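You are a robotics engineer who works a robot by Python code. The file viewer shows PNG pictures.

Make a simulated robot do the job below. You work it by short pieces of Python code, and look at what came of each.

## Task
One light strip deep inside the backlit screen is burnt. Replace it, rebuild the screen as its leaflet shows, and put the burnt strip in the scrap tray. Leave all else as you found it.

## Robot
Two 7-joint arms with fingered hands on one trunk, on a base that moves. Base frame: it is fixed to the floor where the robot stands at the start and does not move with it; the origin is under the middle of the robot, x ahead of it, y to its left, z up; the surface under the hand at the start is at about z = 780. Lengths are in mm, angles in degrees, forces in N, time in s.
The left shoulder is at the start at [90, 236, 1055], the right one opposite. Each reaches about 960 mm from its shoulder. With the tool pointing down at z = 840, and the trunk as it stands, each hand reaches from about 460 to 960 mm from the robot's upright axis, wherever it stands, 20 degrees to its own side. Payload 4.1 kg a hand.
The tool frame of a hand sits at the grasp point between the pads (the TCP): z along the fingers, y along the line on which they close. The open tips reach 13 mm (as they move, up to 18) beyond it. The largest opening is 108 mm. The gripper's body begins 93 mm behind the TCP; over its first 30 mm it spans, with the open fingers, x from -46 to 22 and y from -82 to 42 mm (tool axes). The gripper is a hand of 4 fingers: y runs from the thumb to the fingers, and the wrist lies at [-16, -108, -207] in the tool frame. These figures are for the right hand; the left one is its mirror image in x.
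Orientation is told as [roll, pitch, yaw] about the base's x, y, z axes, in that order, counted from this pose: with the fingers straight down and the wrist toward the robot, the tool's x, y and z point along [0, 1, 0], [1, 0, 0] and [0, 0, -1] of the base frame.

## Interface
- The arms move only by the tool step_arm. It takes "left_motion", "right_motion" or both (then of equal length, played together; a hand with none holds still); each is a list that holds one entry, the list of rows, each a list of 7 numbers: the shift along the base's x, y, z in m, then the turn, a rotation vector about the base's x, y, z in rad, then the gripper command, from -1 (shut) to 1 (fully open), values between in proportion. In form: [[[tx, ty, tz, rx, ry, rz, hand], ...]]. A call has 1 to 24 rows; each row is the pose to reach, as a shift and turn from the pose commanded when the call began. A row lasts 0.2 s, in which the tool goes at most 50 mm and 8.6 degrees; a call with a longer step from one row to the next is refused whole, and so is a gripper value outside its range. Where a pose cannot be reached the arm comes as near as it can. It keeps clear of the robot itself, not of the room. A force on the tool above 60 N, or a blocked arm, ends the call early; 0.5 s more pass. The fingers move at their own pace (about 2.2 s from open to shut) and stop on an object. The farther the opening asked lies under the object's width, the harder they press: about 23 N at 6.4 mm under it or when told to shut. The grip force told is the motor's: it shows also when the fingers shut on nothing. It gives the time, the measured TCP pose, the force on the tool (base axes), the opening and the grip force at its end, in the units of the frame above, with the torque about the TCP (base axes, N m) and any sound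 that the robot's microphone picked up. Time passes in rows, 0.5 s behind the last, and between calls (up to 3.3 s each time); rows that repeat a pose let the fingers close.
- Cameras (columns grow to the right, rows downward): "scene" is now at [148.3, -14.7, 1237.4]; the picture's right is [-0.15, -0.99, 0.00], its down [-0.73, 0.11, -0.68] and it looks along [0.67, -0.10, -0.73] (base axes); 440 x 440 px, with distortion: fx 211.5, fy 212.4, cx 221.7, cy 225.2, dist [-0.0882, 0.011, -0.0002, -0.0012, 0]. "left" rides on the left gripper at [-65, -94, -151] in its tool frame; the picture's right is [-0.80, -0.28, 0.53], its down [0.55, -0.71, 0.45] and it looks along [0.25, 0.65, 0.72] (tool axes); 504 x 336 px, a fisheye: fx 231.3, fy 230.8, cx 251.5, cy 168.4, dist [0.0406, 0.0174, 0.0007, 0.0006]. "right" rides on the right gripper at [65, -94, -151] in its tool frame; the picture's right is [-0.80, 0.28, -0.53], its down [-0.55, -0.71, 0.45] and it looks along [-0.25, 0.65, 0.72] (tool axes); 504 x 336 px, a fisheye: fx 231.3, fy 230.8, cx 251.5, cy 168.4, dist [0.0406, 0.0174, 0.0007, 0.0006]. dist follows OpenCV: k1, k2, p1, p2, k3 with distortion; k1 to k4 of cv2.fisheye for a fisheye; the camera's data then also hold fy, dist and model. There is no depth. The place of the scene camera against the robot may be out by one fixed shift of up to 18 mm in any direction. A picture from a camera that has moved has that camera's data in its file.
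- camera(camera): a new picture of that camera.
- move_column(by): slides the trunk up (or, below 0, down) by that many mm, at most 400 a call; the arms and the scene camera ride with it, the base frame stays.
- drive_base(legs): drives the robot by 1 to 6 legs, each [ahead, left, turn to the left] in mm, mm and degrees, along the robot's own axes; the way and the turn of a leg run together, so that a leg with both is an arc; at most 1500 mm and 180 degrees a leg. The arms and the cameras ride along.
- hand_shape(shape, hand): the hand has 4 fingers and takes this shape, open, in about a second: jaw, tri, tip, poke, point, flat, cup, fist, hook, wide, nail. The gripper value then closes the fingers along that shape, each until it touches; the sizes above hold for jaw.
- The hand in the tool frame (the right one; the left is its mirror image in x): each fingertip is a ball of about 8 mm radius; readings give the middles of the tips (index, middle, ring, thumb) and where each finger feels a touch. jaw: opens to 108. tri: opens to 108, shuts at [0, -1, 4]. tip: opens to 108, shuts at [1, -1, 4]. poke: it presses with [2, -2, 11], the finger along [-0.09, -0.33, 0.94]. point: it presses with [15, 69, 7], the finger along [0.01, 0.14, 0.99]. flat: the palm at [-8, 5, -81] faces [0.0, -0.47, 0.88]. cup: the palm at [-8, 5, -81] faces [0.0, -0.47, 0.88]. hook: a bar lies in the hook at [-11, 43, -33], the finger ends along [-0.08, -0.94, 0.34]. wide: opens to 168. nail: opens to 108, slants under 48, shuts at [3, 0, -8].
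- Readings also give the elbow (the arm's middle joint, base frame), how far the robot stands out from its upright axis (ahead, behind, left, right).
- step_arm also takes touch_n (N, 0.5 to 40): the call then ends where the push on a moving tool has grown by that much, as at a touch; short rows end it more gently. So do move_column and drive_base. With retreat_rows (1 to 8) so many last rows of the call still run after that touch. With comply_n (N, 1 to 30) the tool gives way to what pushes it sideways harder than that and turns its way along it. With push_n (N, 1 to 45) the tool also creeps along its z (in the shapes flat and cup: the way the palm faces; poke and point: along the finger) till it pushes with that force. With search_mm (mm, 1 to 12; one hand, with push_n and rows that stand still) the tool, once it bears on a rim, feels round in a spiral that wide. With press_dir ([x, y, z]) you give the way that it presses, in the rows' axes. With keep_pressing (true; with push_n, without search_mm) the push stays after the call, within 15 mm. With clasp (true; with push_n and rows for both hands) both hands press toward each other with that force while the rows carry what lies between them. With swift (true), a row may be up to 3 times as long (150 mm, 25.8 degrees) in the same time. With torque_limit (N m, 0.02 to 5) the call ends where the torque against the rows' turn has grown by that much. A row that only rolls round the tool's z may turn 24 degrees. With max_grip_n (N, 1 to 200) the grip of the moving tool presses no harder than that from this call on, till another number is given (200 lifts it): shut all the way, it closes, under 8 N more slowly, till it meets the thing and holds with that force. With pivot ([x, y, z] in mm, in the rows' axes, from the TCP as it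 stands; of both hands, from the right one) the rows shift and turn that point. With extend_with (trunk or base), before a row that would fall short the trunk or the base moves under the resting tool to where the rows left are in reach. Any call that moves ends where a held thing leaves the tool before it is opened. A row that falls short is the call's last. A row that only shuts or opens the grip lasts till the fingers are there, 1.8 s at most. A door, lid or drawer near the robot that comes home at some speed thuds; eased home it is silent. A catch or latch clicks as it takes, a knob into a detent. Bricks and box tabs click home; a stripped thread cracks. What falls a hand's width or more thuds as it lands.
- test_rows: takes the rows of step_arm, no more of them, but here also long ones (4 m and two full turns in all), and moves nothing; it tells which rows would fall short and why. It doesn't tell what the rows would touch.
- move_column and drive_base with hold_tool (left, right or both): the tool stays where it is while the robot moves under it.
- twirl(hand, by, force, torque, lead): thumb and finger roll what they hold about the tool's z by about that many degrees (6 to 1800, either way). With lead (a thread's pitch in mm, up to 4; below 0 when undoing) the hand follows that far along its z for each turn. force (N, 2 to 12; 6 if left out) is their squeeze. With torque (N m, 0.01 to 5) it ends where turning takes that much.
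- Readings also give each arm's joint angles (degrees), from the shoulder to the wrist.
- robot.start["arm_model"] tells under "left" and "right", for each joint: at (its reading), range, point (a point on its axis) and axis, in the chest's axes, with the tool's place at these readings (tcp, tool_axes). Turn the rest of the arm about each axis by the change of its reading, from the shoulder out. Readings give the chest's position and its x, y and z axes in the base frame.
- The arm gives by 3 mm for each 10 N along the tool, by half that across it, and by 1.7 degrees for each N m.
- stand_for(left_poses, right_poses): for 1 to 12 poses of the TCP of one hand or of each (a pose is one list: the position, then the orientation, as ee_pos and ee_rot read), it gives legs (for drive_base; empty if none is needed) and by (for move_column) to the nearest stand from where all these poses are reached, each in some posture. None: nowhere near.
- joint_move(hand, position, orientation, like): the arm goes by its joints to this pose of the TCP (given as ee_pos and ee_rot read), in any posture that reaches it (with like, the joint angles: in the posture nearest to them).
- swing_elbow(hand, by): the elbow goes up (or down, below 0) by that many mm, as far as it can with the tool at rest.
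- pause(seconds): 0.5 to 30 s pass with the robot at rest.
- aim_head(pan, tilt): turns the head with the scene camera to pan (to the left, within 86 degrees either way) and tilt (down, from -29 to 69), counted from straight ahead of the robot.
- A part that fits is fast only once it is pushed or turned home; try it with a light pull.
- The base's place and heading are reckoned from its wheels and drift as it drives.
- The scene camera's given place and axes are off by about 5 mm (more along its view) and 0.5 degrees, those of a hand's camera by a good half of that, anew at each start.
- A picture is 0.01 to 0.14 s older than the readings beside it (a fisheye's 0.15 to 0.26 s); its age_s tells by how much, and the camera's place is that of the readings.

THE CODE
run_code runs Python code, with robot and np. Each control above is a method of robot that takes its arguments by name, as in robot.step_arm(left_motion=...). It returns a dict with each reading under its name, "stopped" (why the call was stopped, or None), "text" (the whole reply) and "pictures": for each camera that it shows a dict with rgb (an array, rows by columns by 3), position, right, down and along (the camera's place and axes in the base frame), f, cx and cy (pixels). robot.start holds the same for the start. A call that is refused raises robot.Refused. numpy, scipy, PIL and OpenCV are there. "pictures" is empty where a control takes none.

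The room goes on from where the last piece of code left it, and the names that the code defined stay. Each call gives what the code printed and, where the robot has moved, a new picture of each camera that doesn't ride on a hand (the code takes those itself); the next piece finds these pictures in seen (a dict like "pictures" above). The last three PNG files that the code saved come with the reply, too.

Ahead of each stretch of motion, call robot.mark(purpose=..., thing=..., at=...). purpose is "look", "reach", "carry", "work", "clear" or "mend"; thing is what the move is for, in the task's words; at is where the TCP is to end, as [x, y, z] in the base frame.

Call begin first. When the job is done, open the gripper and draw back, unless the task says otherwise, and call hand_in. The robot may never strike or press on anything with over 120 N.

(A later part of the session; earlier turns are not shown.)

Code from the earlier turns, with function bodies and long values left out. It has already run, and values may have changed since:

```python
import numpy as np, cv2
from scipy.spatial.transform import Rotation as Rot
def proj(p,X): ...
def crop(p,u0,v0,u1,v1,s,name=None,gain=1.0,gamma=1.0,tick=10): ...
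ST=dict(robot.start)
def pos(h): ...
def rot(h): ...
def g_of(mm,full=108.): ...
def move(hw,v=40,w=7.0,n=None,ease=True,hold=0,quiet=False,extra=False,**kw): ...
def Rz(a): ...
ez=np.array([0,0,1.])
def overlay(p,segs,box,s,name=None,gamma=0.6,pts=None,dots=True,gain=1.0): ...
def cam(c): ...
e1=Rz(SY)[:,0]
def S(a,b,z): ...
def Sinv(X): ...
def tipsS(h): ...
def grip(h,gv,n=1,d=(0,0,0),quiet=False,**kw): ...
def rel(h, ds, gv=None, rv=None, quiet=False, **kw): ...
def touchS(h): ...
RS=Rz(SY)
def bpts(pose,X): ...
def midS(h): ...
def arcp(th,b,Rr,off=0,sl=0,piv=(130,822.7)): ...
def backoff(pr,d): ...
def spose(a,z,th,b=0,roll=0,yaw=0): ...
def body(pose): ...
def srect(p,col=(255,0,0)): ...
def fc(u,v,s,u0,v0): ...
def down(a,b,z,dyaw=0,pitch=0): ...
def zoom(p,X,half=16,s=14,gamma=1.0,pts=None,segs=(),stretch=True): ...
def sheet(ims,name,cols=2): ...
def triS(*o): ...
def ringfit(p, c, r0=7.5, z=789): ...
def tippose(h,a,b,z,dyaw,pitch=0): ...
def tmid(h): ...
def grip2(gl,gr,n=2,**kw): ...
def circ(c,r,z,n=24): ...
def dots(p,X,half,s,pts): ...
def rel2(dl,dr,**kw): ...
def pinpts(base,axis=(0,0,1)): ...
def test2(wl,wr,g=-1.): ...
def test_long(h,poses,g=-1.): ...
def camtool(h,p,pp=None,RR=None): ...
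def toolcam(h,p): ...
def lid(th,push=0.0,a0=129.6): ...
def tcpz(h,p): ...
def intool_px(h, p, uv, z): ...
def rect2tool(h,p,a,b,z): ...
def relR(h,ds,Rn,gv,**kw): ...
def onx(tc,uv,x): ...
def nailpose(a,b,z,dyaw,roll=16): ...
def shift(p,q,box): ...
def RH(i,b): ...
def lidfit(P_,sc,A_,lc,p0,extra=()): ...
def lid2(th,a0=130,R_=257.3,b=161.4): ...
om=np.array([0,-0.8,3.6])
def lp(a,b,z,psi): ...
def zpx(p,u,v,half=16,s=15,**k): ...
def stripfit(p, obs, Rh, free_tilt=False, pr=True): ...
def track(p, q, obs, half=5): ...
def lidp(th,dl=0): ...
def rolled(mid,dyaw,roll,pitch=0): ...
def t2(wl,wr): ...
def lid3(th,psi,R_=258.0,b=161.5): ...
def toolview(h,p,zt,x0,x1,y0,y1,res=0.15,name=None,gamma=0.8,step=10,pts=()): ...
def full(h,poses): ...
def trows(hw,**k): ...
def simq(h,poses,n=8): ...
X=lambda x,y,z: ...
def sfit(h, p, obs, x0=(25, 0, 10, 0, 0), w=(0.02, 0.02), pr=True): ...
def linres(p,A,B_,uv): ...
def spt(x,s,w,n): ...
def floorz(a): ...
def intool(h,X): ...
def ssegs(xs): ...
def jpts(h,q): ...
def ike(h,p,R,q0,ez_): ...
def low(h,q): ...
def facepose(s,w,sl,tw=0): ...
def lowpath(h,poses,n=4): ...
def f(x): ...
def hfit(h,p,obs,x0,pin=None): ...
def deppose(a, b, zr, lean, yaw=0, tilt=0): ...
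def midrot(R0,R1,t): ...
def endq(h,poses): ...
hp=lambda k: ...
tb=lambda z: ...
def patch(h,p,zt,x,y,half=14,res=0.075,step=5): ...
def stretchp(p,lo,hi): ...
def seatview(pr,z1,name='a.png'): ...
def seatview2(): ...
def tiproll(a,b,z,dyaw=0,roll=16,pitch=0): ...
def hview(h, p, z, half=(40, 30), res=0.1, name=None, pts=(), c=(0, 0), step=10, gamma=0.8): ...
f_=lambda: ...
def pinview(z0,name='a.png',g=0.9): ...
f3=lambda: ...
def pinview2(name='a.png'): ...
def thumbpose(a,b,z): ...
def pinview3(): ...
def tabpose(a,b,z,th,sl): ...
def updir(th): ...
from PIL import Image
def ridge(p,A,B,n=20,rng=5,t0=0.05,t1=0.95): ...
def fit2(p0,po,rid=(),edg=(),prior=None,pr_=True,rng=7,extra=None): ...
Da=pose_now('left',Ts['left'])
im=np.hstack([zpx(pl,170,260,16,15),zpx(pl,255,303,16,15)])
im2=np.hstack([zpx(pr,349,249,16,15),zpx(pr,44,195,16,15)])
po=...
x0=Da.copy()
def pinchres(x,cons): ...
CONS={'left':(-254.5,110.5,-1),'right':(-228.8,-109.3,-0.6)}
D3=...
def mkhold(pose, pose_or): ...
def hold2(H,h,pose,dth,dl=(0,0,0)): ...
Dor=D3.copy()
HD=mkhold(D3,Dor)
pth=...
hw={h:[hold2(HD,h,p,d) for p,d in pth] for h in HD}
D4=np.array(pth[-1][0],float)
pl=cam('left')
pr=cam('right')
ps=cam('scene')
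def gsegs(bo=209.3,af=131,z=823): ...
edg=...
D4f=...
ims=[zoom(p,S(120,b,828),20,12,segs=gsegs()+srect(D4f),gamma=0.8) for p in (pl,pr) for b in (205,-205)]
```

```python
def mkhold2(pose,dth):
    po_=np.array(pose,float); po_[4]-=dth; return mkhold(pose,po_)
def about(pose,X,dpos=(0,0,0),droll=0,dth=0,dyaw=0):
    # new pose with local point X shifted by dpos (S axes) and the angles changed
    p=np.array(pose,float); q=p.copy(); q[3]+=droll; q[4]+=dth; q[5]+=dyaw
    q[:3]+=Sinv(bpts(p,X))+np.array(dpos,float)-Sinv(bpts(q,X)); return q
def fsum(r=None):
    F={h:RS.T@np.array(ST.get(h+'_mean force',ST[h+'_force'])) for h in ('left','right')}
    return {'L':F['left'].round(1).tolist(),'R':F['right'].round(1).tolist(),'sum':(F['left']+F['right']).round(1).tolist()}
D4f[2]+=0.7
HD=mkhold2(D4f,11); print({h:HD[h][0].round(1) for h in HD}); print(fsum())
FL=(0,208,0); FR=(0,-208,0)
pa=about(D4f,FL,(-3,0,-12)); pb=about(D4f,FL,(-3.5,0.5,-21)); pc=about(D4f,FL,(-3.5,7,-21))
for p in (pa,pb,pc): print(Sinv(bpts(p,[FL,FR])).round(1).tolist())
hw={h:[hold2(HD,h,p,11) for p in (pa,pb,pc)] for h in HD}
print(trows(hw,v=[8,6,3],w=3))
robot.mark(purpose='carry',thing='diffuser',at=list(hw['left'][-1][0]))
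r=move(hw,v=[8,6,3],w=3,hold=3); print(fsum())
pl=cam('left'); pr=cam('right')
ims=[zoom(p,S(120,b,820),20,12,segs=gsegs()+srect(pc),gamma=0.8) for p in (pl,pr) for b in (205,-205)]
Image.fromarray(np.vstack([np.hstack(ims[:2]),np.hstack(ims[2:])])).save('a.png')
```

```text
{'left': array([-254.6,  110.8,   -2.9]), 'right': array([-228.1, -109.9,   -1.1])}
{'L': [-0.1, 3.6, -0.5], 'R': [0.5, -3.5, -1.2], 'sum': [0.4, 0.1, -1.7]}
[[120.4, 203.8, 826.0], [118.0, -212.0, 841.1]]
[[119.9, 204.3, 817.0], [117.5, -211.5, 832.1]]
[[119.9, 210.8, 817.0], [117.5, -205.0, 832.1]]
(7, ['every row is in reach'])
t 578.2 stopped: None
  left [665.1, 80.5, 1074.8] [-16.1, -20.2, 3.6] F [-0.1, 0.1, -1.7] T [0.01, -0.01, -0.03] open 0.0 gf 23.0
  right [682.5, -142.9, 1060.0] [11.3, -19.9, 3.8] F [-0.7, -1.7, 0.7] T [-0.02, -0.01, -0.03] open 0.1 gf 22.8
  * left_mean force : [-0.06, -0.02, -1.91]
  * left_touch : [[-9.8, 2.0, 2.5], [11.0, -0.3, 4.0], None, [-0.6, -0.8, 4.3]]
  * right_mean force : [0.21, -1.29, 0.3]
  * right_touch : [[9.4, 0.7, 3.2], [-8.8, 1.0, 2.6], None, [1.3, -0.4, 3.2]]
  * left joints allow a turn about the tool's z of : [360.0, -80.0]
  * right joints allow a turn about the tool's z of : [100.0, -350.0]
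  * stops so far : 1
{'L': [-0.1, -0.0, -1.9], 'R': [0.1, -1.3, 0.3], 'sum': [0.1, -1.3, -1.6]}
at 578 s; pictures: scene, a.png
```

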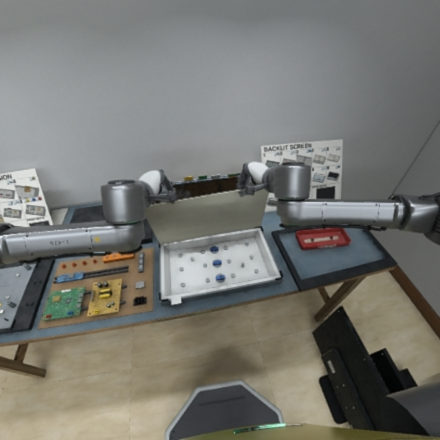

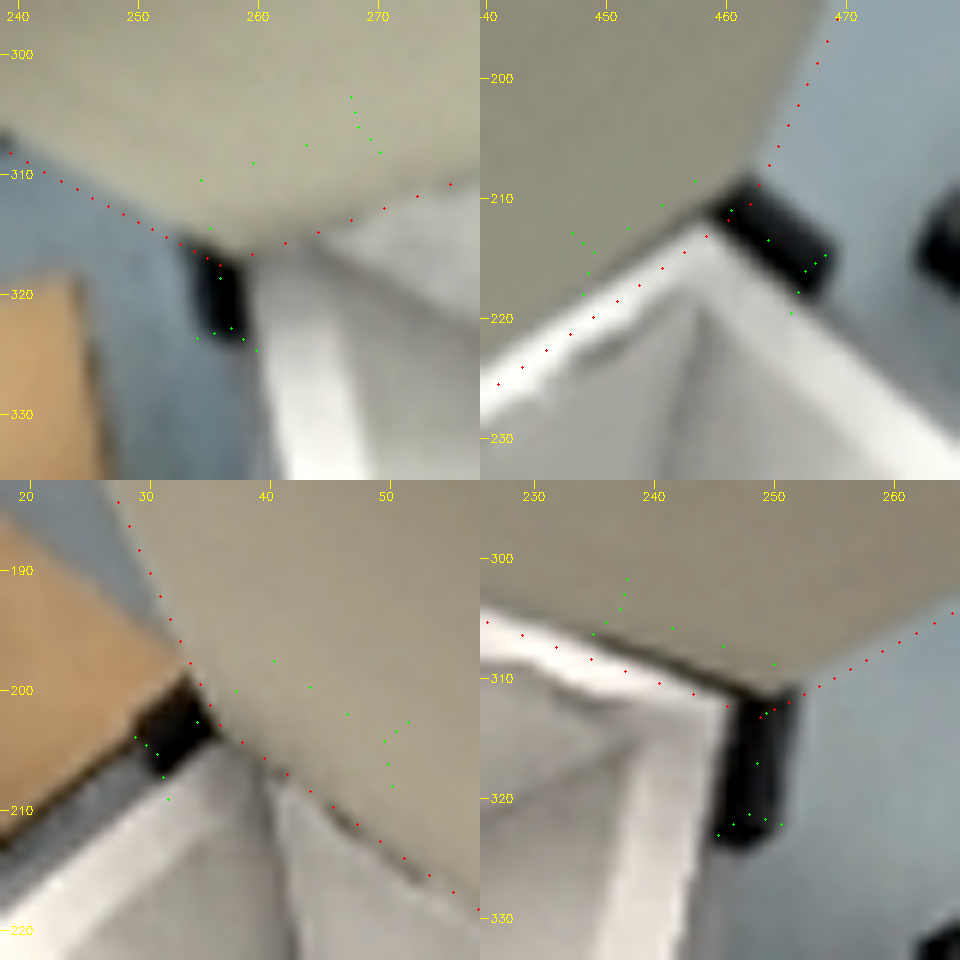

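```python
pd=about(pc,FL,(0,0,-0.5),droll=1.2); pe=about(pc,FL,(0,0,-1),droll=2.3)
for p in (pd,pe): print(Sinv(bpts(p,[FL,FR])).round(1).tolist())
hw={h:[hold2(HD,h,p,11) for p in (pd,pe)] for h in HD}
robot.mark(purpose='carry',thing='diffuser',at=list(hw['left'][-1][0]))
r=move(hw,v=4,w=0.55,hold=3); print(fsum())
pl=cam('left'); pr=cam('right')
ims=[zoom(p,S(120,b,820),20,12,segs=gsegs()+srect(pe),gamma=0.8) for p in (pl,pr) for b in (205,-205)]
Image.fromarray(np.vstack([np.hstack(ims[:2]),np.hstack(ims[2:])])).save('a.png')
```

```text
[[119.9, 210.8, 816.5], [117.5, -205.2, 822.9]]
[[119.9, 210.8, 816.0], [117.5, -205.2, 814.4]]
t 580.7 stopped: None
  left [664.1, 69.4, 1070.7] [-13.9, -20.1, 2.5] F [0.1, -1.9, -3.7] T [0.03, 0.01, -0.05] open 0.0 gf 22.8
  right [682.8, -152.9, 1044.2] [14.5, -20.0, 2.7] F [-0.1, -2.3, 4.0] T [-0.03, 0.0, 0.01] open 0.1 gf 23.1
  * left_mean force : [0.48, -1.78, -4.19]
  * left_touch : [[-10.4, 2.0, 2.9], [9.3, -0.2, 2.7], None, [-0.4, -1.5, 3.7]]
  * right_mean force : [-0.23, -2.6, 3.4]
  * right_touch : [[9.3, 1.2, 4.0], [-9.7, 1.0, 2.5], None, [1.0, -0.3, 4.2]]
  * left joints allow a turn about the tool's z of : [360.0, -80.0]
  * right joints allow a turn about the tool's z of : [100.0, -350.0]
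  * stops so far : 1
{'L': [0.4, -1.8, -4.2], 'R': [-0.4, -2.6, 3.4], 'sum': [-0.0, -4.4, -0.8]}
at 581 s; pictures: scene, a.png
```

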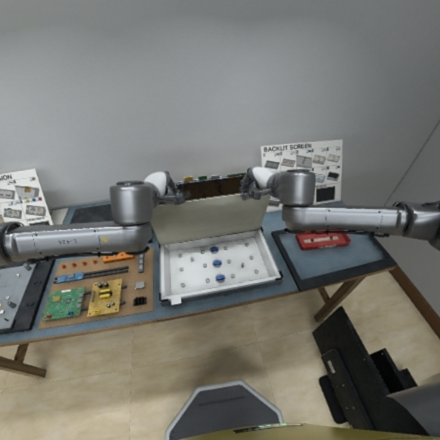

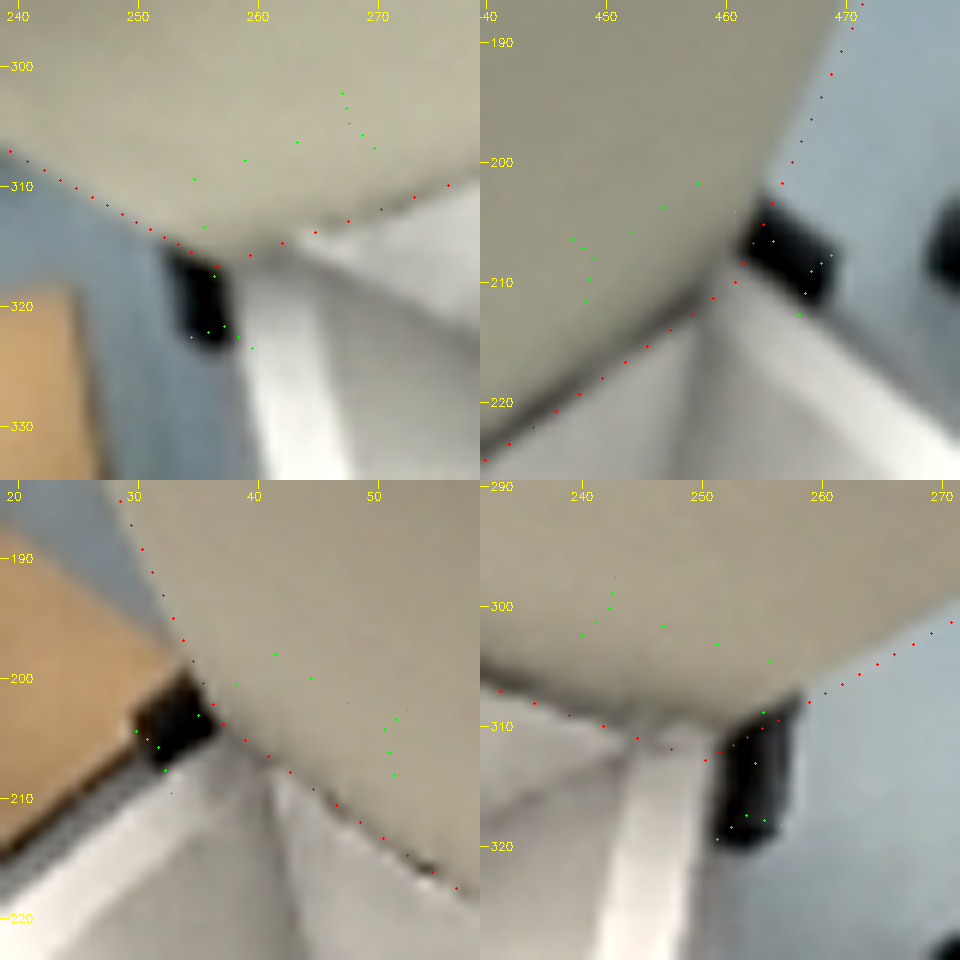

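```python
pl=cam('left'); pr=cam('right'); ps=cam('scene')
edg=[(pl,(0,170,0),(0,-170,0),{}),(pr,(0,170,0),(0,-170,0),{}),(pl,(-241.5,208,0),(-20,208,0),{}),(pr,(-160,208,0),(-20,208,0),{}),(pr,(-200,-208,0),(-15,-208,0),{}),(pl,(-100,-208,0),(-15,-208,0),{})]
CONS={h:HD[h][0] for h in HD}
D5=fit2(pe,[(pl,(-241.5,208,0),np.array([166,259]))],rid=[(pl,(-241.5,85,0),(-241.5,-80,0)),(pr,(-241.5,85,0),(-241.5,-80,0))],edg=edg,rng=4,extra=lambda x:pinchres(x,CONS),prior=[10,10,10,3,5,3])
print(Sinv(bpts(D5,[FL,FR])).round(1), np.round(pinchres(D5,CONS),1))
print(triS((pl,(459.3,208.3)),(pr,(251.5,310.7))),triS((pl,(257.3,317)),(pr,(37,204))))
overlay(ps,srect(D5)+gsegs(),(140,185,290,260),7,'a.png',gamma=0.9)
```

```text
pose [118.4   3.1 815.    0.5  81.1   0.2] pts [[-0.1, 1.3]] edges [(10, 0.2), (10, -0.3), (10, -0.4), (10, -0.2), (10, 0.1), (10, -0.0), (10, -0.2), (10, -0.3)]
[[ 117.5  211.1  816.8]
 [ 119.3 -204.9  813.2]] [-0.1 -0.   0.  -1.2 -0.1 -0.5]
(array([ 122.7, -207.1,  813.3]), [0.0, 0.0]) (array([118.4, 209.3, 817.7]), [0.3, 0.3])
at 581 s; pictures: a.png
```

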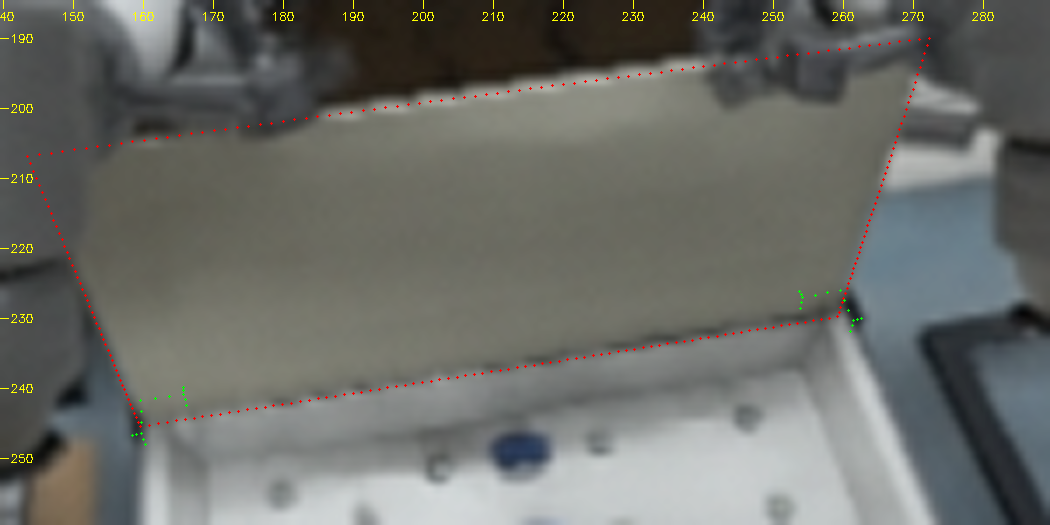

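```python
def lidpose(th,dl=1.5,a=130,z=813.8,b=0.0,roll=0,yaw=0): return np.array(spose(a+dl*np.cos(np.radians(th)),z-dl*np.sin(np.radians(th)),th,b=b,roll=roll,yaw=yaw),float)
for h in HD: HD[h][0][2]=-1.0
pth=[(lidpose(79,0,a=121,b=0.5),10),(lidpose(72,0.3,a=126,b=0.3),7),(lidpose(65,0.8,a=130),4),(lidpose(58,1.0),1.5)]
hw={h:[hold2(HD,h,p,d) for p,d in pth] for h in HD}
print(trows(hw,v=[8,20,24,20],w=5))
robot.mark(purpose='carry',thing='diffuser',at=list(hw['left'][-1][0]))
r=move(hw,v=[8,20,24,20],w=5,hold=3); print(fsum())
pl=cam('left'); pr=cam('right'); ps=cam('scene')
ims=[zoom(p,S(120,b,820),20,12,segs=gsegs()+srect(pth[-1][0]),gamma=0.8) for p in (pl,pr) for b in (205,-205)]
Image.fromarray(np.vstack([np.hstack(ims[:2]),np.hstack(ims[2:])])).save('a.png')
overlay(ps,srect(pth[-1][0])+gsegs(),(140,200,300,320),6,'b.png',gamma=0.9)
```

```text
(6, ['every row is in reach'])
t 583.0 stopped: None
  left [581.7, 63.5, 1031.6] [-13.5, -33.9, 2.8] F [-2.2, 0.7, 4.4] T [-0.01, -0.01, -0.07] open 0.0 gf 22.7
  right [606.5, -155.8, 1011.6] [14.5, -33.1, 3.0] F [-3.6, -1.4, 4.0] T [0.04, -0.07, 0.0] open 0.1 gf 23.1
  * left_mean force : [-2.34, 1.59, 3.88]
  * left_touch : [[-9.1, 0.8, 3.0], [11.0, 0.2, 4.2], None, [-0.7, -0.4, 3.1]]
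  * right_mean force : [-3.46, -1.68, 5.37]
  * right_touch : [[10.1, -0.1, 3.8], [-11.1, 0.0, 3.6], None, [1.8, -0.7, 2.7]]
  * left joints allow a turn about the tool's z of : [310.0, -70.0]
  * right joints allow a turn about the tool's z of : [80.0, -330.0]
  * stops so far : 1
{'L': [-2.2, 1.7, 3.9], 'R': [-3.6, -1.5, 5.4], 'sum': [-5.8, 0.3, 9.2]}
at 583 s; pictures: scene, a.png, b.png
```

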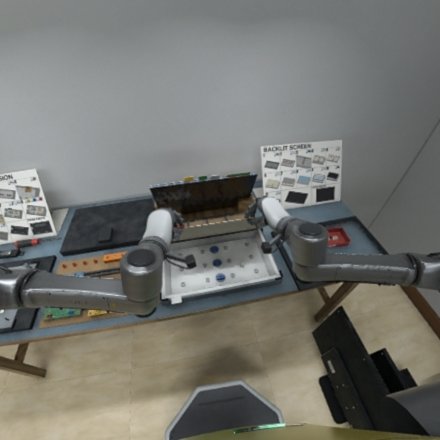

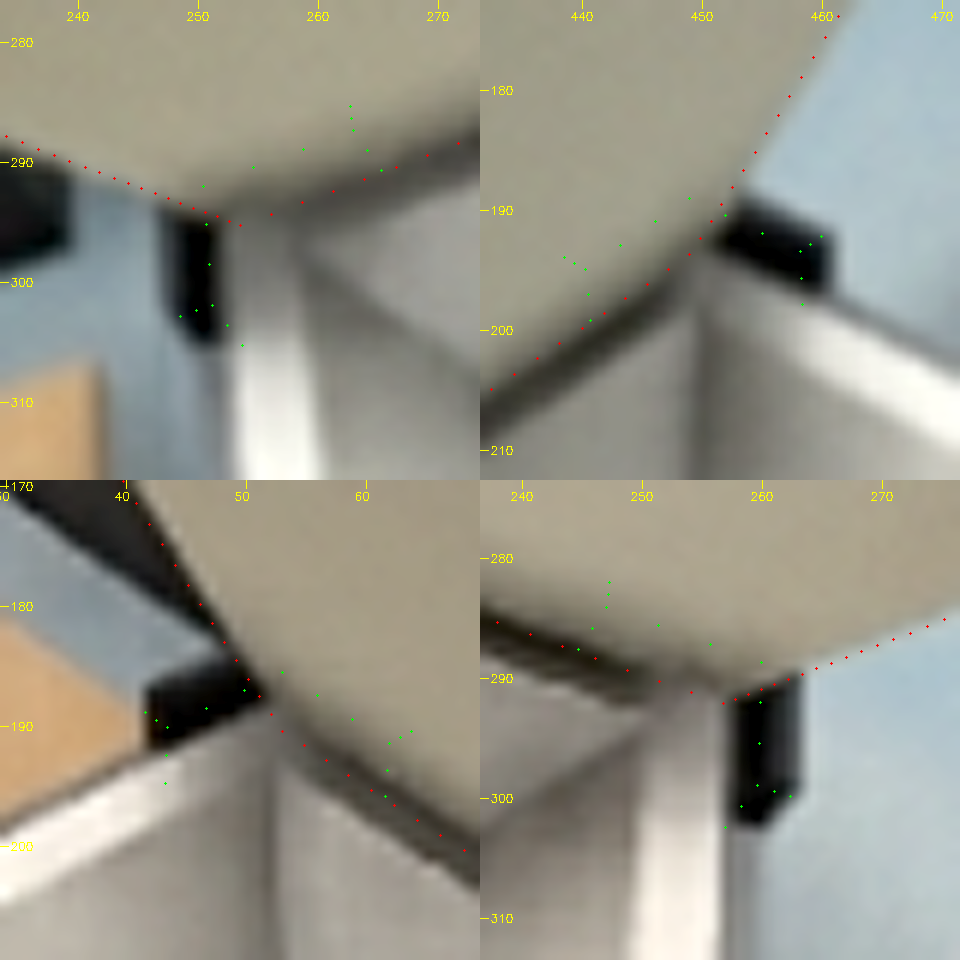

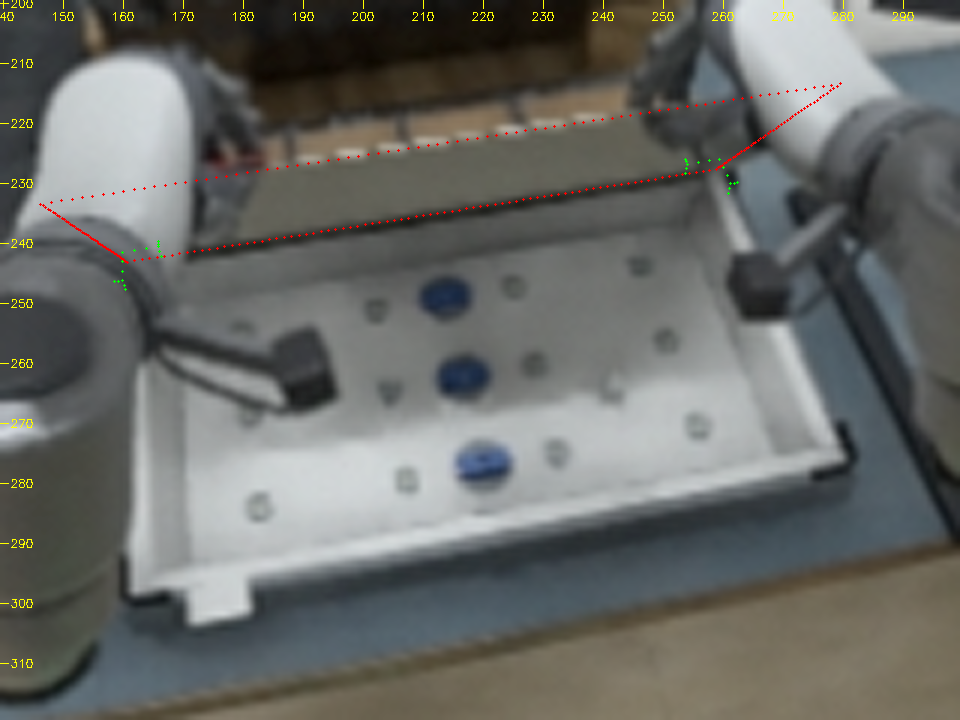

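```python
for h in HD:
    m=midS(h); print(h,m.round(1),np.hypot(130-m[0],m[2]-813.8).round(1),np.degrees(np.arctan2(m[2]-813.8,130-m[0])).round(1))
pth=[(lidpose(t,-0.6),d) for t,d in ((53,0.5),(47,0),(41,0),(35,0),(29,0),(24,0))]
hw={h:[hold2(HD,h,p,d) for p,d in pth] for h in HD}
print(trows(hw,v=26,w=6))
robot.mark(purpose='carry',thing='diffuser',at=list(hw['left'][-1][0]))
r=move(hw,v=26,w=6,hold=3); print(fsum())
for h in HD:
    m=midS(h); print(h,m.round(1),np.hypot(130-m[0],m[2]-813.8).round(1),np.degrees(np.arctan2(m[2]-813.8,130-m[0])).round(1),touchS(h))
pl=cam('left'); pr=cam('right'); ps=cam('scene')
overlay(pl,srect(pth[-1][0])+gsegs(),(100,60,504,336),2.5,'a.png',gamma=0.9)
overlay(pr,srect(pth[-1][0])+gsegs(),(0,60,404,336),2.5,'b.png',gamma=0.9)
overlay(ps,srect(pth[-1][0])+gsegs(),(140,200,300,320),6,'c.png',gamma=0.9)
```

```text
left [  -5.5  110.8 1028.4] 253.8 57.7
right [   5.5 -107.8 1009. ] 231.5 57.5
(7, ['every row is in reach'])
t 585.5 stopped: None
  left [483.1, 57.0, 918.4] [-14.1, -66.2, 3.7] F [0.0, 0.9, -2.2] T [0.07, 0.03, 0.02] open 0.0 gf 22.7
  right [518.2, -163.7, 908.6] [14.5, -65.5, 2.9] F [-6.5, -1.7, 3.8] T [0.01, 0.0, 0.02] open 0.1 gf 22.7
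  * left_mean force : [0.82, 2.07, -1.56]
  * left_touch : [[-8.6, -0.2, 3.0], [9.2, 0.5, 4.2], None, [0.2, -1.3, 3.3]]
  * right_mean force : [-6.24, -2.19, 2.93]
  * right_touch : [[10.2, -0.6, 4.1], [-8.2, -0.4, 3.0], None, [1.9, -1.8, 1.3]]
  * left joints allow a turn about the tool's z of : [240.0, -130.0]
  * right joints allow a turn about the tool's z of : [170.0, -290.0]
  * stops so far : 1
{'L': [0.9, 2.0, -1.6], 'R': [-6.4, -1.8, 2.9], 'sum': [-5.4, 0.2, 1.4]}
left [-103.5  109.4  916.5] 255.1 23.7 [[-105.2, 101.8, 917.9], [-100.0, 118.8, 916.3], None, [-103.4, 110.3, 915.9]]
right [ -81.8 -109.6  906.8] 231.3 23.7 [[-82.9, -100.6, 907.5], [-79.7, -118.8, 906.2], None, [-84.0, -109.4, 906.6]]
at 586 s; pictures: scene, a.png, b.png, c.png
```

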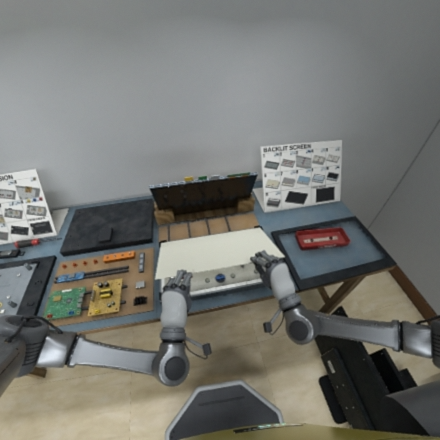

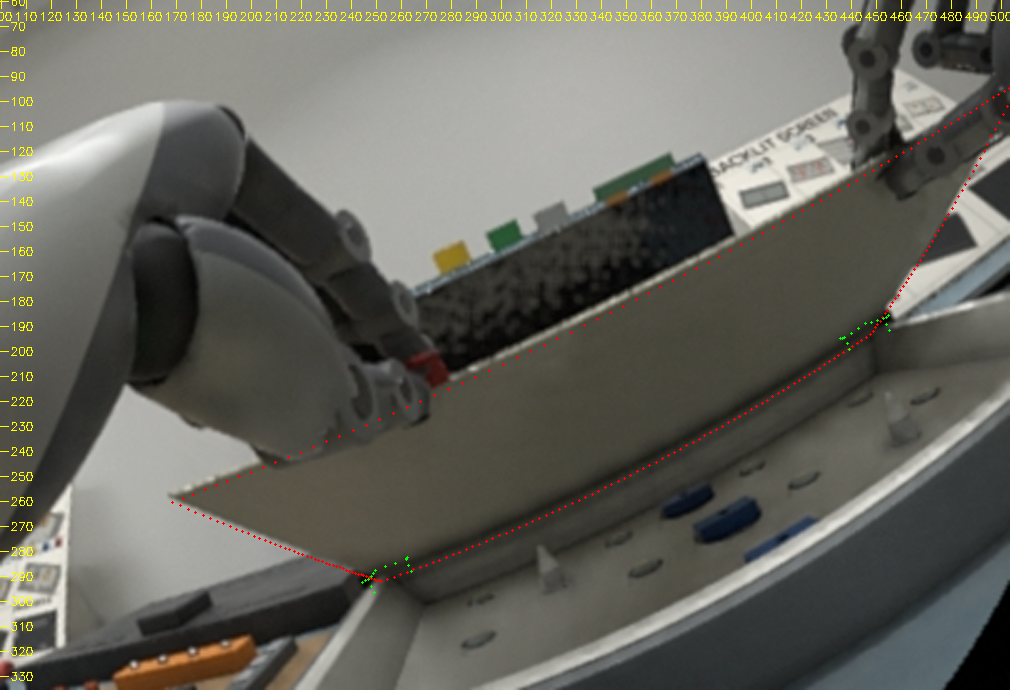

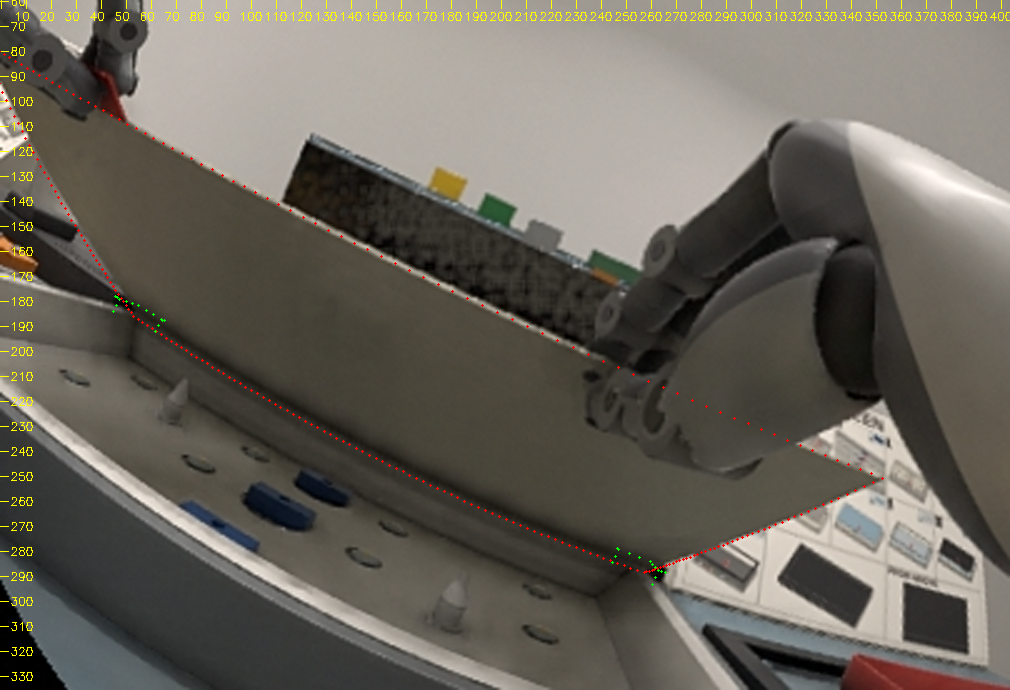

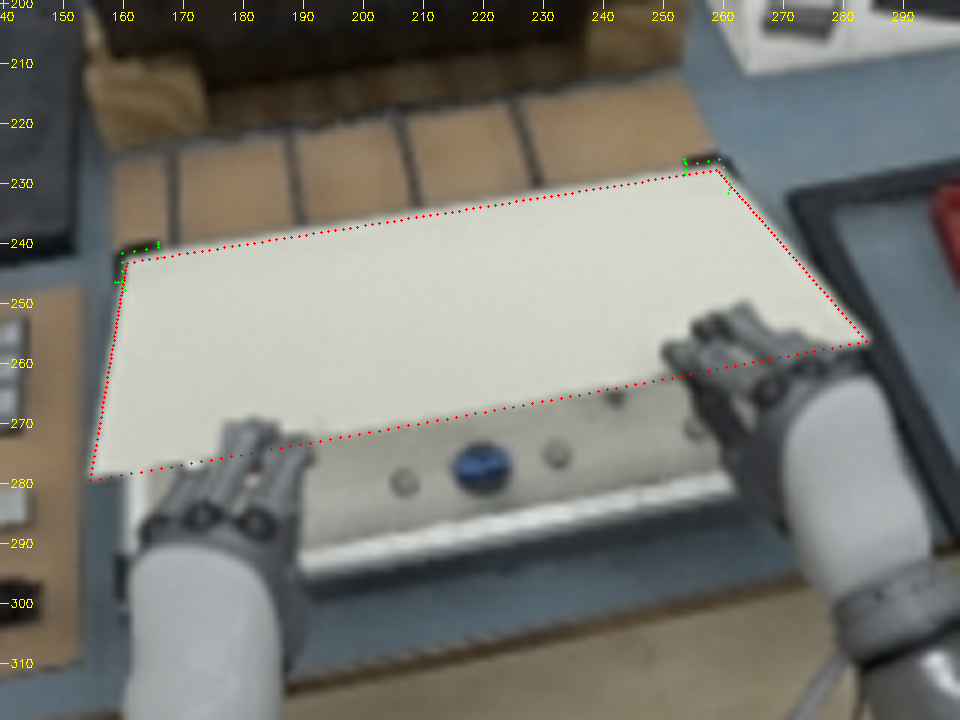

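```python
u=RS@updir(23.7)
robot.mark(purpose='reach',thing='diffuser',at=list(pos('left')+3.2*u))
r=rel('left',[0*u,0*u,3.2*u,3.2*u],gv=[g_of(7)]*4,quiet=True); print(r['left_opening'],midS('left'),fsum())
r=grip('left',-1,n=2,quiet=True); print(r['left_grasp_force'],fsum())
for h in HD:
    m=midS(h); print(h,m.round(1),np.hypot(130-m[0],m[2]-813.8).round(1),np.degrees(np.arctan2(m[2]-813.8,130-m[0])).round(1),touchS(h))
pl=cam('left'); pr=cam('right')
Image.fromarray(np.hstack([zpx(pl,270,207,16,15),zpx(pr,40,95,16,15)])).save('a.png')
```

```text
7.6 [-105.38  110.61  918.65] {'L': [0.6, -0.1, -0.3], 'R': [-7.9, -0.6, 2.3], 'sum': [-7.3, -0.8, 2.0]}
23.2 {'L': [0.4, 0.2, -0.0], 'R': [-6.8, -0.9, 2.7], 'sum': [-6.4, -0.7, 2.6]}
left [-105.2  110.3  918.1] 257.3 23.9 [[-106.7, 101.9, 919.8], [-103.5, 118.5, 918.2], None, [-106.0, 110.9, 917.7]]
right [ -81.7 -109.5  906.7] 231.2 23.7 [[-82.4, -100.5, 908.1], [-79.2, -118.9, 907.0], None, [-82.8, -110.4, 907.0]]
at 589 s; pictures: scene, a.png
```

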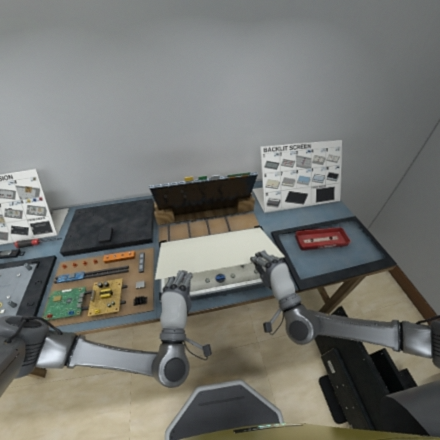

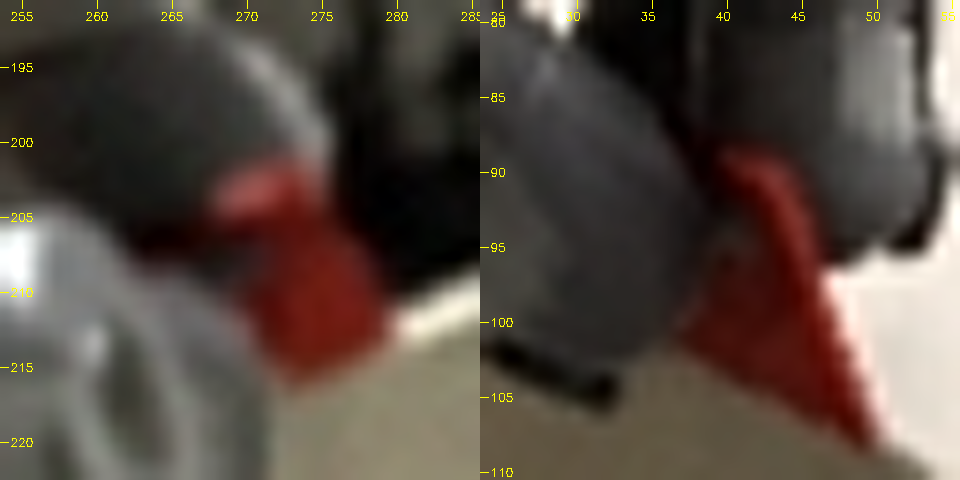

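```python
def camat(h,pr_):
    p=pl if h=='left' else pr
    q=dict(p); R0=rot(h); R1=pr_[1]; M=R1@R0.T
    q['position']=pr_[0]+M@(p['position']-pos(h))
    for k in ('right','down','along'): q[k]=M@np.array(p[k])
    return q
corn=[S(a,b,818) for a in (-113,130) for b in (-208,208)]
for w in [tabpose(-140,-125,945,50,14),tabpose(-130,-125,960,62,14),tabpose(-120,-130,950,70,14),tabpose(-100,-130,960,70,14)]:
    q=camat('right',w); print(Sinv(q['position']).round(0),proj(q,corn).round(0).tolist(), trows({'right':[backoff((pos('right'),rot('right')),30),w]},v=25,w=7))
print(tipsS('left'),tipsS('right'))
```

```text
[-314.  -99. 1010.] [[266.0, 322.0], [-8.0, 172.0], [260.0, 234.0], [92.0, 152.0]] (6, ['every row is in reach'])
[-287.  -99. 1060.] [[262.0, 315.0], [3.0, 175.0], [268.0, 215.0], [100.0, 134.0]] (8, ['every row is in reach'])
[-261. -104. 1071.] [[263.0, 304.0], [5.0, 164.0], [276.0, 196.0], [104.0, 114.0]] (9, ['every row is in reach'])
[-241. -104. 1081.] [[258.0, 321.0], [-4.0, 176.0], [273.0, 205.0], [98.0, 121.0]] (9, ['every row is in reach'])
[[-103.6  102.   924.7]
 [-101.8  118.7  922.6]
 [-161.6  154.1  936. ]
 [-107.7  110.3  912.6]] [[ -80.  -100.1  912.8]
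 [ -77.5 -118.1  910.3]
 [-142.4 -155.   930.8]
 [ -84.6 -110.   901.8]]
at 589 s; pictures: scene
```

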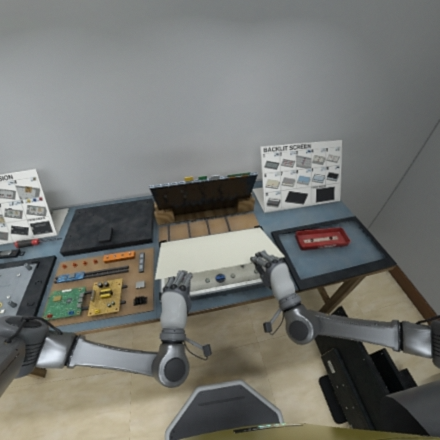

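```python
for w in [tabpose(-165,-120,945,38,14),tabpose(-180,-125,950,38,14),tabpose(-190,-130,950,35,14)]:
    q=camat('right',w); print(Sinv(q['position']).round(0),proj(q,corn).round(0).tolist(), trows({'right':[backoff((pos('right'),rot('right')),30),w]},v=25,w=7))
def lidL(th,R_,b=110.3,psi=0,z=814.3,off=14,sl=-14,a=130):
    p,R=arcp(th,b,R_,off*max(0,1-th/20),sl,piv=(a,z)); c0=p+R@om; R2=Rz(psi)@R; return c0-R2@om,R2
w0=lidL(23.8,257.3); print((w0[0]-pos('left')).round(1),np.degrees(Rot.from_matrix(w0[1]@rot('left').T).as_rotvec()).round(1))
wl=[lidL(t,256.3) for t in (20,15,10,6,3.8)]
print(trows({'left':wl},v=[18,22,22,16,10],w=6)); print(Sinv(wl[-1][0]+wl[-1][1]@om).round(1))
```

```text
[-349.  -94.  973.] [[266.0, 329.0], [-8.0, 179.0], [250.0, 258.0], [85.0, 176.0]] (5, ['every row is in reach'])
[-364.  -99.  978.] [[259.0, 324.0], [-2.0, 181.0], [246.0, 257.0], [86.0, 177.0]] (6, ['every row is in reach'])
[-375. -104.  968.] [[254.0, 323.0], [-3.0, 181.0], [241.0, 262.0], [83.0, 183.0]] (6, ['every row is in reach'])
[-0.3 -1.2  0.2] [ 0.1 -0.1 -0.3]
(7, ['every row is in reach'])
[-125.7  110.3  831.3]
at 589 s; pictures: scene
```

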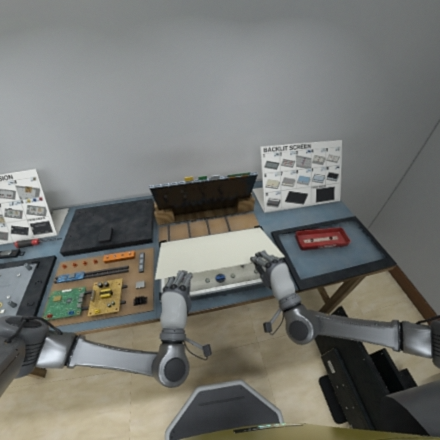

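```python
wW=tabpose(-180,-125,950,38,14)
robot.mark(purpose='clear',thing='diffuser',at=list(wW[0]))
r=grip('right',g_of(16),n=1,quiet=True); print(r['right_opening'],fsum(),midS('right'))
pr0=(pos('right'),rot('right'))
wr=[backoff(pr0,14),backoff(pr0,32),(backoff(pr0,62)[0]+np.array([0,-6,0.]),midrot(pr0[1],wW[1],0.4)),wW,wW,wW,wW]
wl=[lidL(23.8,256.8,b=111.4),lidL(23.5,256.4,b=111.4)]+[lidL(t,256.3,b=111.4) for t in (20,15,10,6,3.8)]
print(trows({'left':wl,'right':wr},v=[14,22,26,26,22,16,10],w=6))
robot.mark(purpose='carry',thing='diffuser',at=list(wl[-1][0]))
r=move({'left':wl,'right':wr},v=[14,22,26,26,22,16,10],w=6,hold=3); print(fsum(),midS('left'),touchS('left'))
pl=cam('left'); pr=cam('right'); ps=cam('scene')
D6=lidpose(3.8,0,z=814.3)
def allg(bo=209.3,af=131,an=-113.5,z=823):
    sg=[]
    for s in (1,-1):
        for a0,d in ((af,-1),(an,1)):
            P=[S(a,s*b,z) for a,b in [(a0+24*d,bo),(a0,bo),(a0,185)]]; sg+=[(P[i],P[i+1],(0,255,0)) for i in range(2)]
    return sg
overlay(pl,srect(D6)+allg(),(100,100,504,336),2.5,'a.png',gamma=0.9)
overlay(pr,srect(D6)+allg(),(0,130,330,336),3,'b.png',gamma=0.9)
overlay(ps,srect(D6)+allg(),(140,200,300,320),6,'c.png',gamma=0.9)
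```

```text
18.1 {'L': [-0.0, 0.1, -0.2], 'R': [-0.1, 0.1, -0.2], 'sum': [-0.1, 0.2, -0.4]} [ -79.97 -109.6   905.56]
(10, ['every row is in reach'])
t 595.5 stopped: None
  left [459.2, 56.8, 831.7] [-13.3, -75.1, 2.6] F [-1.4, 1.0, 0.8] T [0.02, -0.15, 0.01] open 0.0 gf 22.8
  right [425.2, -183.0, 951.6] [14.3, -52.1, 3.1] F [1.2, 1.2, 0.2] T [-0.01, 0.0, 0.02] open 18.1 gf 0.0
  * left_mean force : [-0.2, 0.19, 0.12]
  * left_touch : [[-10.0, -0.6, 4.3], [7.1, 0.9, 4.9], None, [-0.5, -2.3, 2.5]]
  * right_mean force : [0.03, -0.01, 0.15]
  * left joints allow a turn about the tool's z of : [260.0, -60.0]
  * right joints allow a turn about the tool's z of : [140.0, -290.0]
  * stops so far : 1
{'L': [-0.2, 0.2, 0.1], 'R': [0.0, -0.0, 0.2], 'sum': [-0.2, 0.2, 0.3]} [-127.05  109.96  829.86] [[-128.3, 101.4, 830.6], [-123.3, 117.8, 830.9], None, [-128.1, 111.0, 828.9]]
at 595 s; pictures: scene, a.png, b.png, c.png
```

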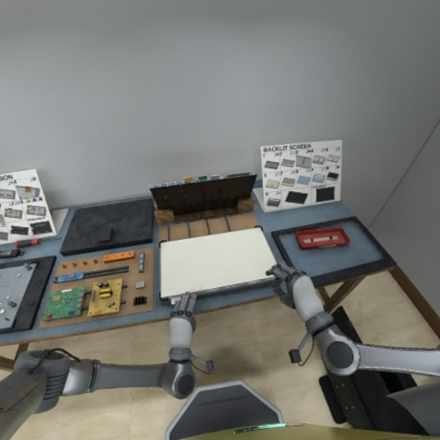

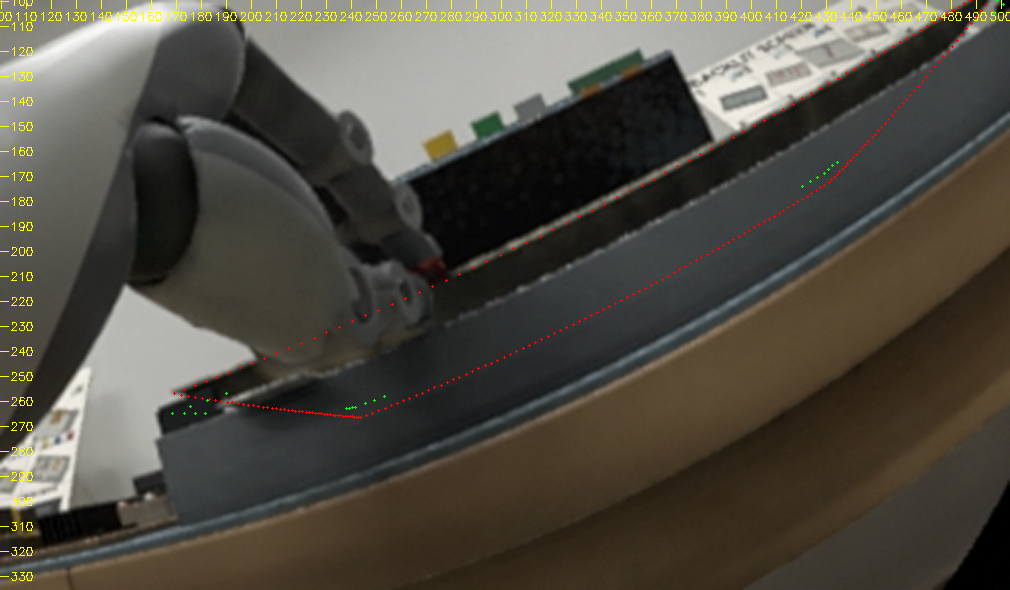

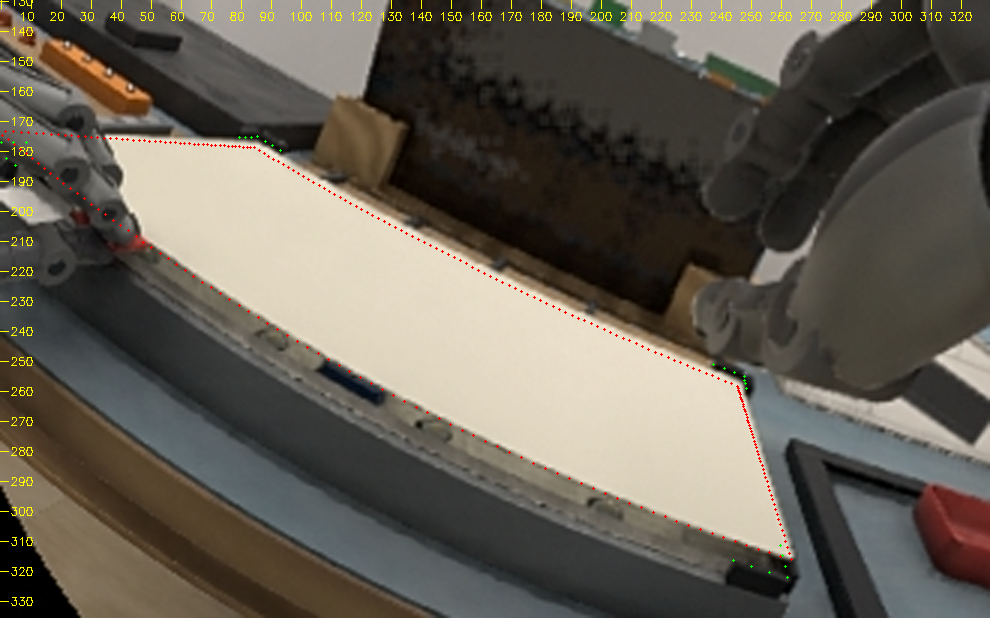

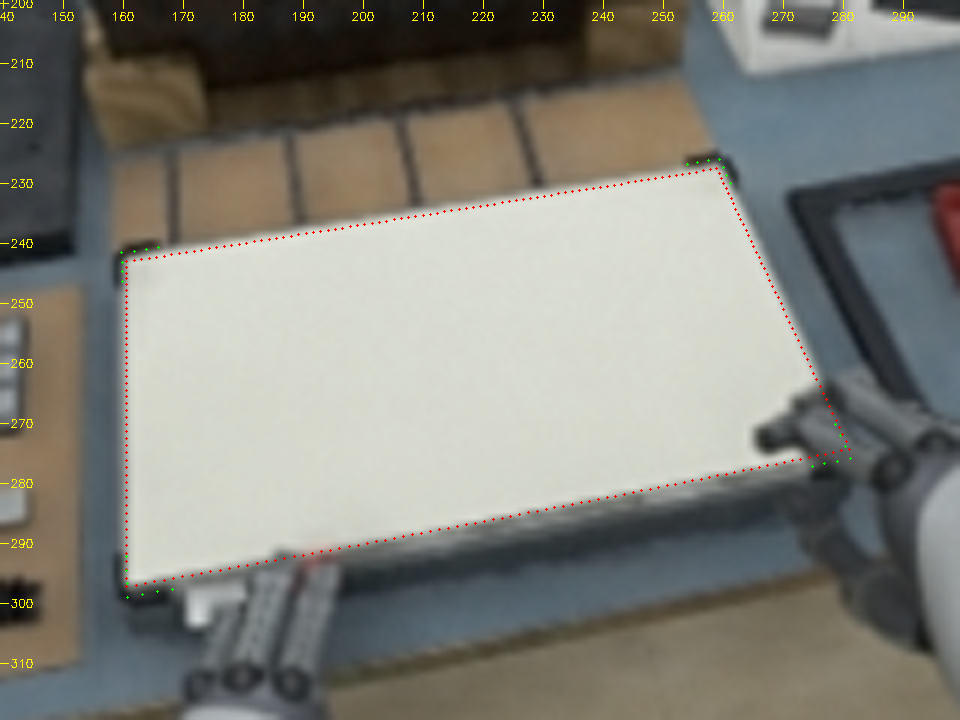

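```python
pl=cam('left'); pr=cam('right')
ims=[zoom(pl,S(-113,205,825),20,12,segs=allg()+srect(D6),gamma=0.7),zoom(pr,S(-113,-205,825),20,12,segs=allg()+srect(D6),gamma=0.7),zoom(pr,S(130,205,818),20,12,segs=allg()+srect(D6),gamma=0.7),zoom(pr,S(130,-205,818),20,12,segs=allg()+srect(D6),gamma=0.7)]
Image.fromarray(np.vstack([np.hstack(ims[:2]),np.hstack(ims[2:])])).save('a.png')
```

```text
at 595 s; pictures: a.png
```

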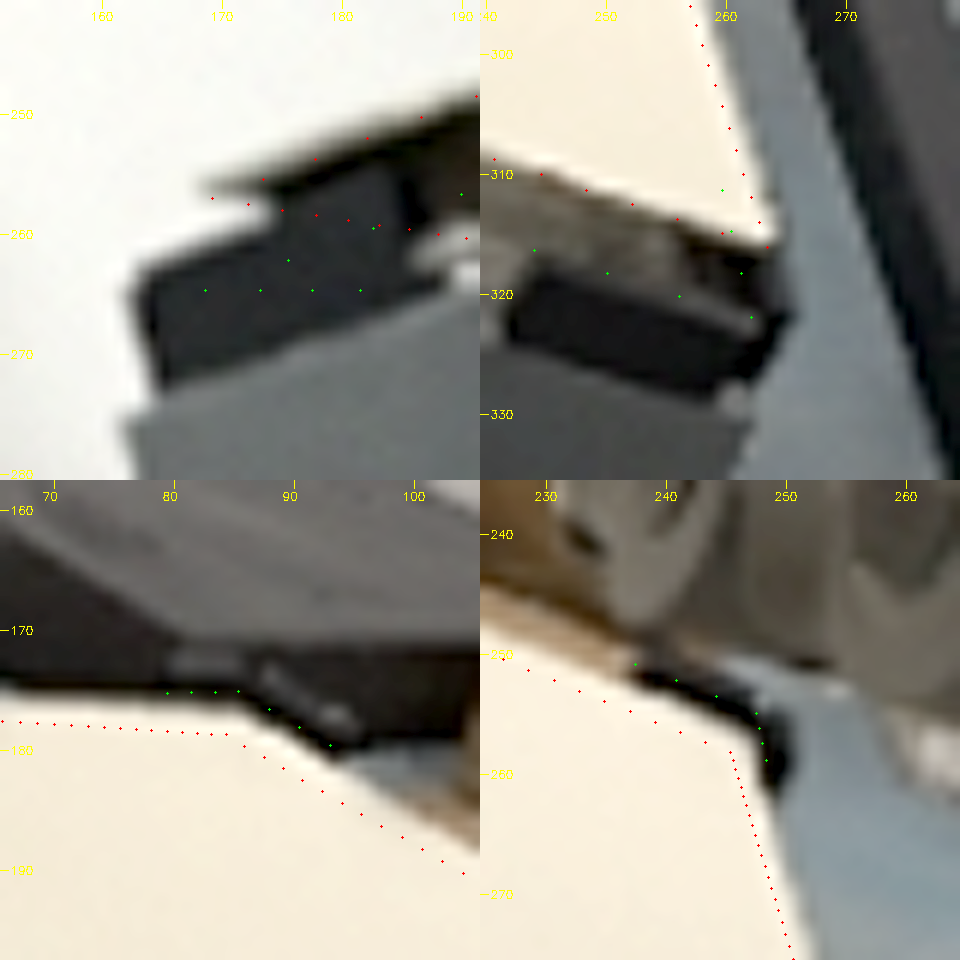

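```python
robot.mark(purpose='carry',thing='diffuser',at=list(pos('left')+1.0*e1-15*ez))
r=rel('left',[1.0*e1-2*ez,1.0*e1-5*ez,0.8*e1-8*ez,0.6*e1-11*ez,0.6*e1-13.5*ez,0.6*e1-16*ez],touch_n=3.5,quiet=True)
print(r['stopped'],fsum(),midS('left'),touchS('left'))
pl=cam('left'); pr=cam('right')
D6=lidpose(0,0,z=815)
def four(D,name='a.png',ps_=None):
    ims=[zoom(pl,S(-113,205,820),20,12,segs=allg()+srect(D),gamma=0.7),zoom(pr,S(-113,-205,820),20,12,segs=allg()+srect(D),gamma=0.7),zoom(pr,S(130,205,818),20,12,segs=allg()+srect(D),gamma=0.7),zoom(pr,S(130,-205,818),20,12,segs=allg()+srect(D),gamma=0.7)]
    Image.fromarray(np.vstack([np.hstack(ims[:2]),np.hstack(ims[2:])])).save(name)
four(D6); crop(pr,0,150,330,336,3,'b.png',gamma=0.8)
```

```text
stopped in row 4 (left hand): the force on the tool changed by as much as was asked; the commanded pose now lies on the row's line, as far along as the tool got {'L': [-2.6, 1.3, 0.7], 'R': [0.8, -0.5, 0.1], 'sum': [-1.9, 0.7, 0.8]} [-126.61  110.44  825.46] [[-128.0, 102.2, 825.7], [-122.8, 119.8, 826.4], None, [-127.6, 110.8, 823.8]]
at 597 s; pictures: scene, a.png, b.png
```

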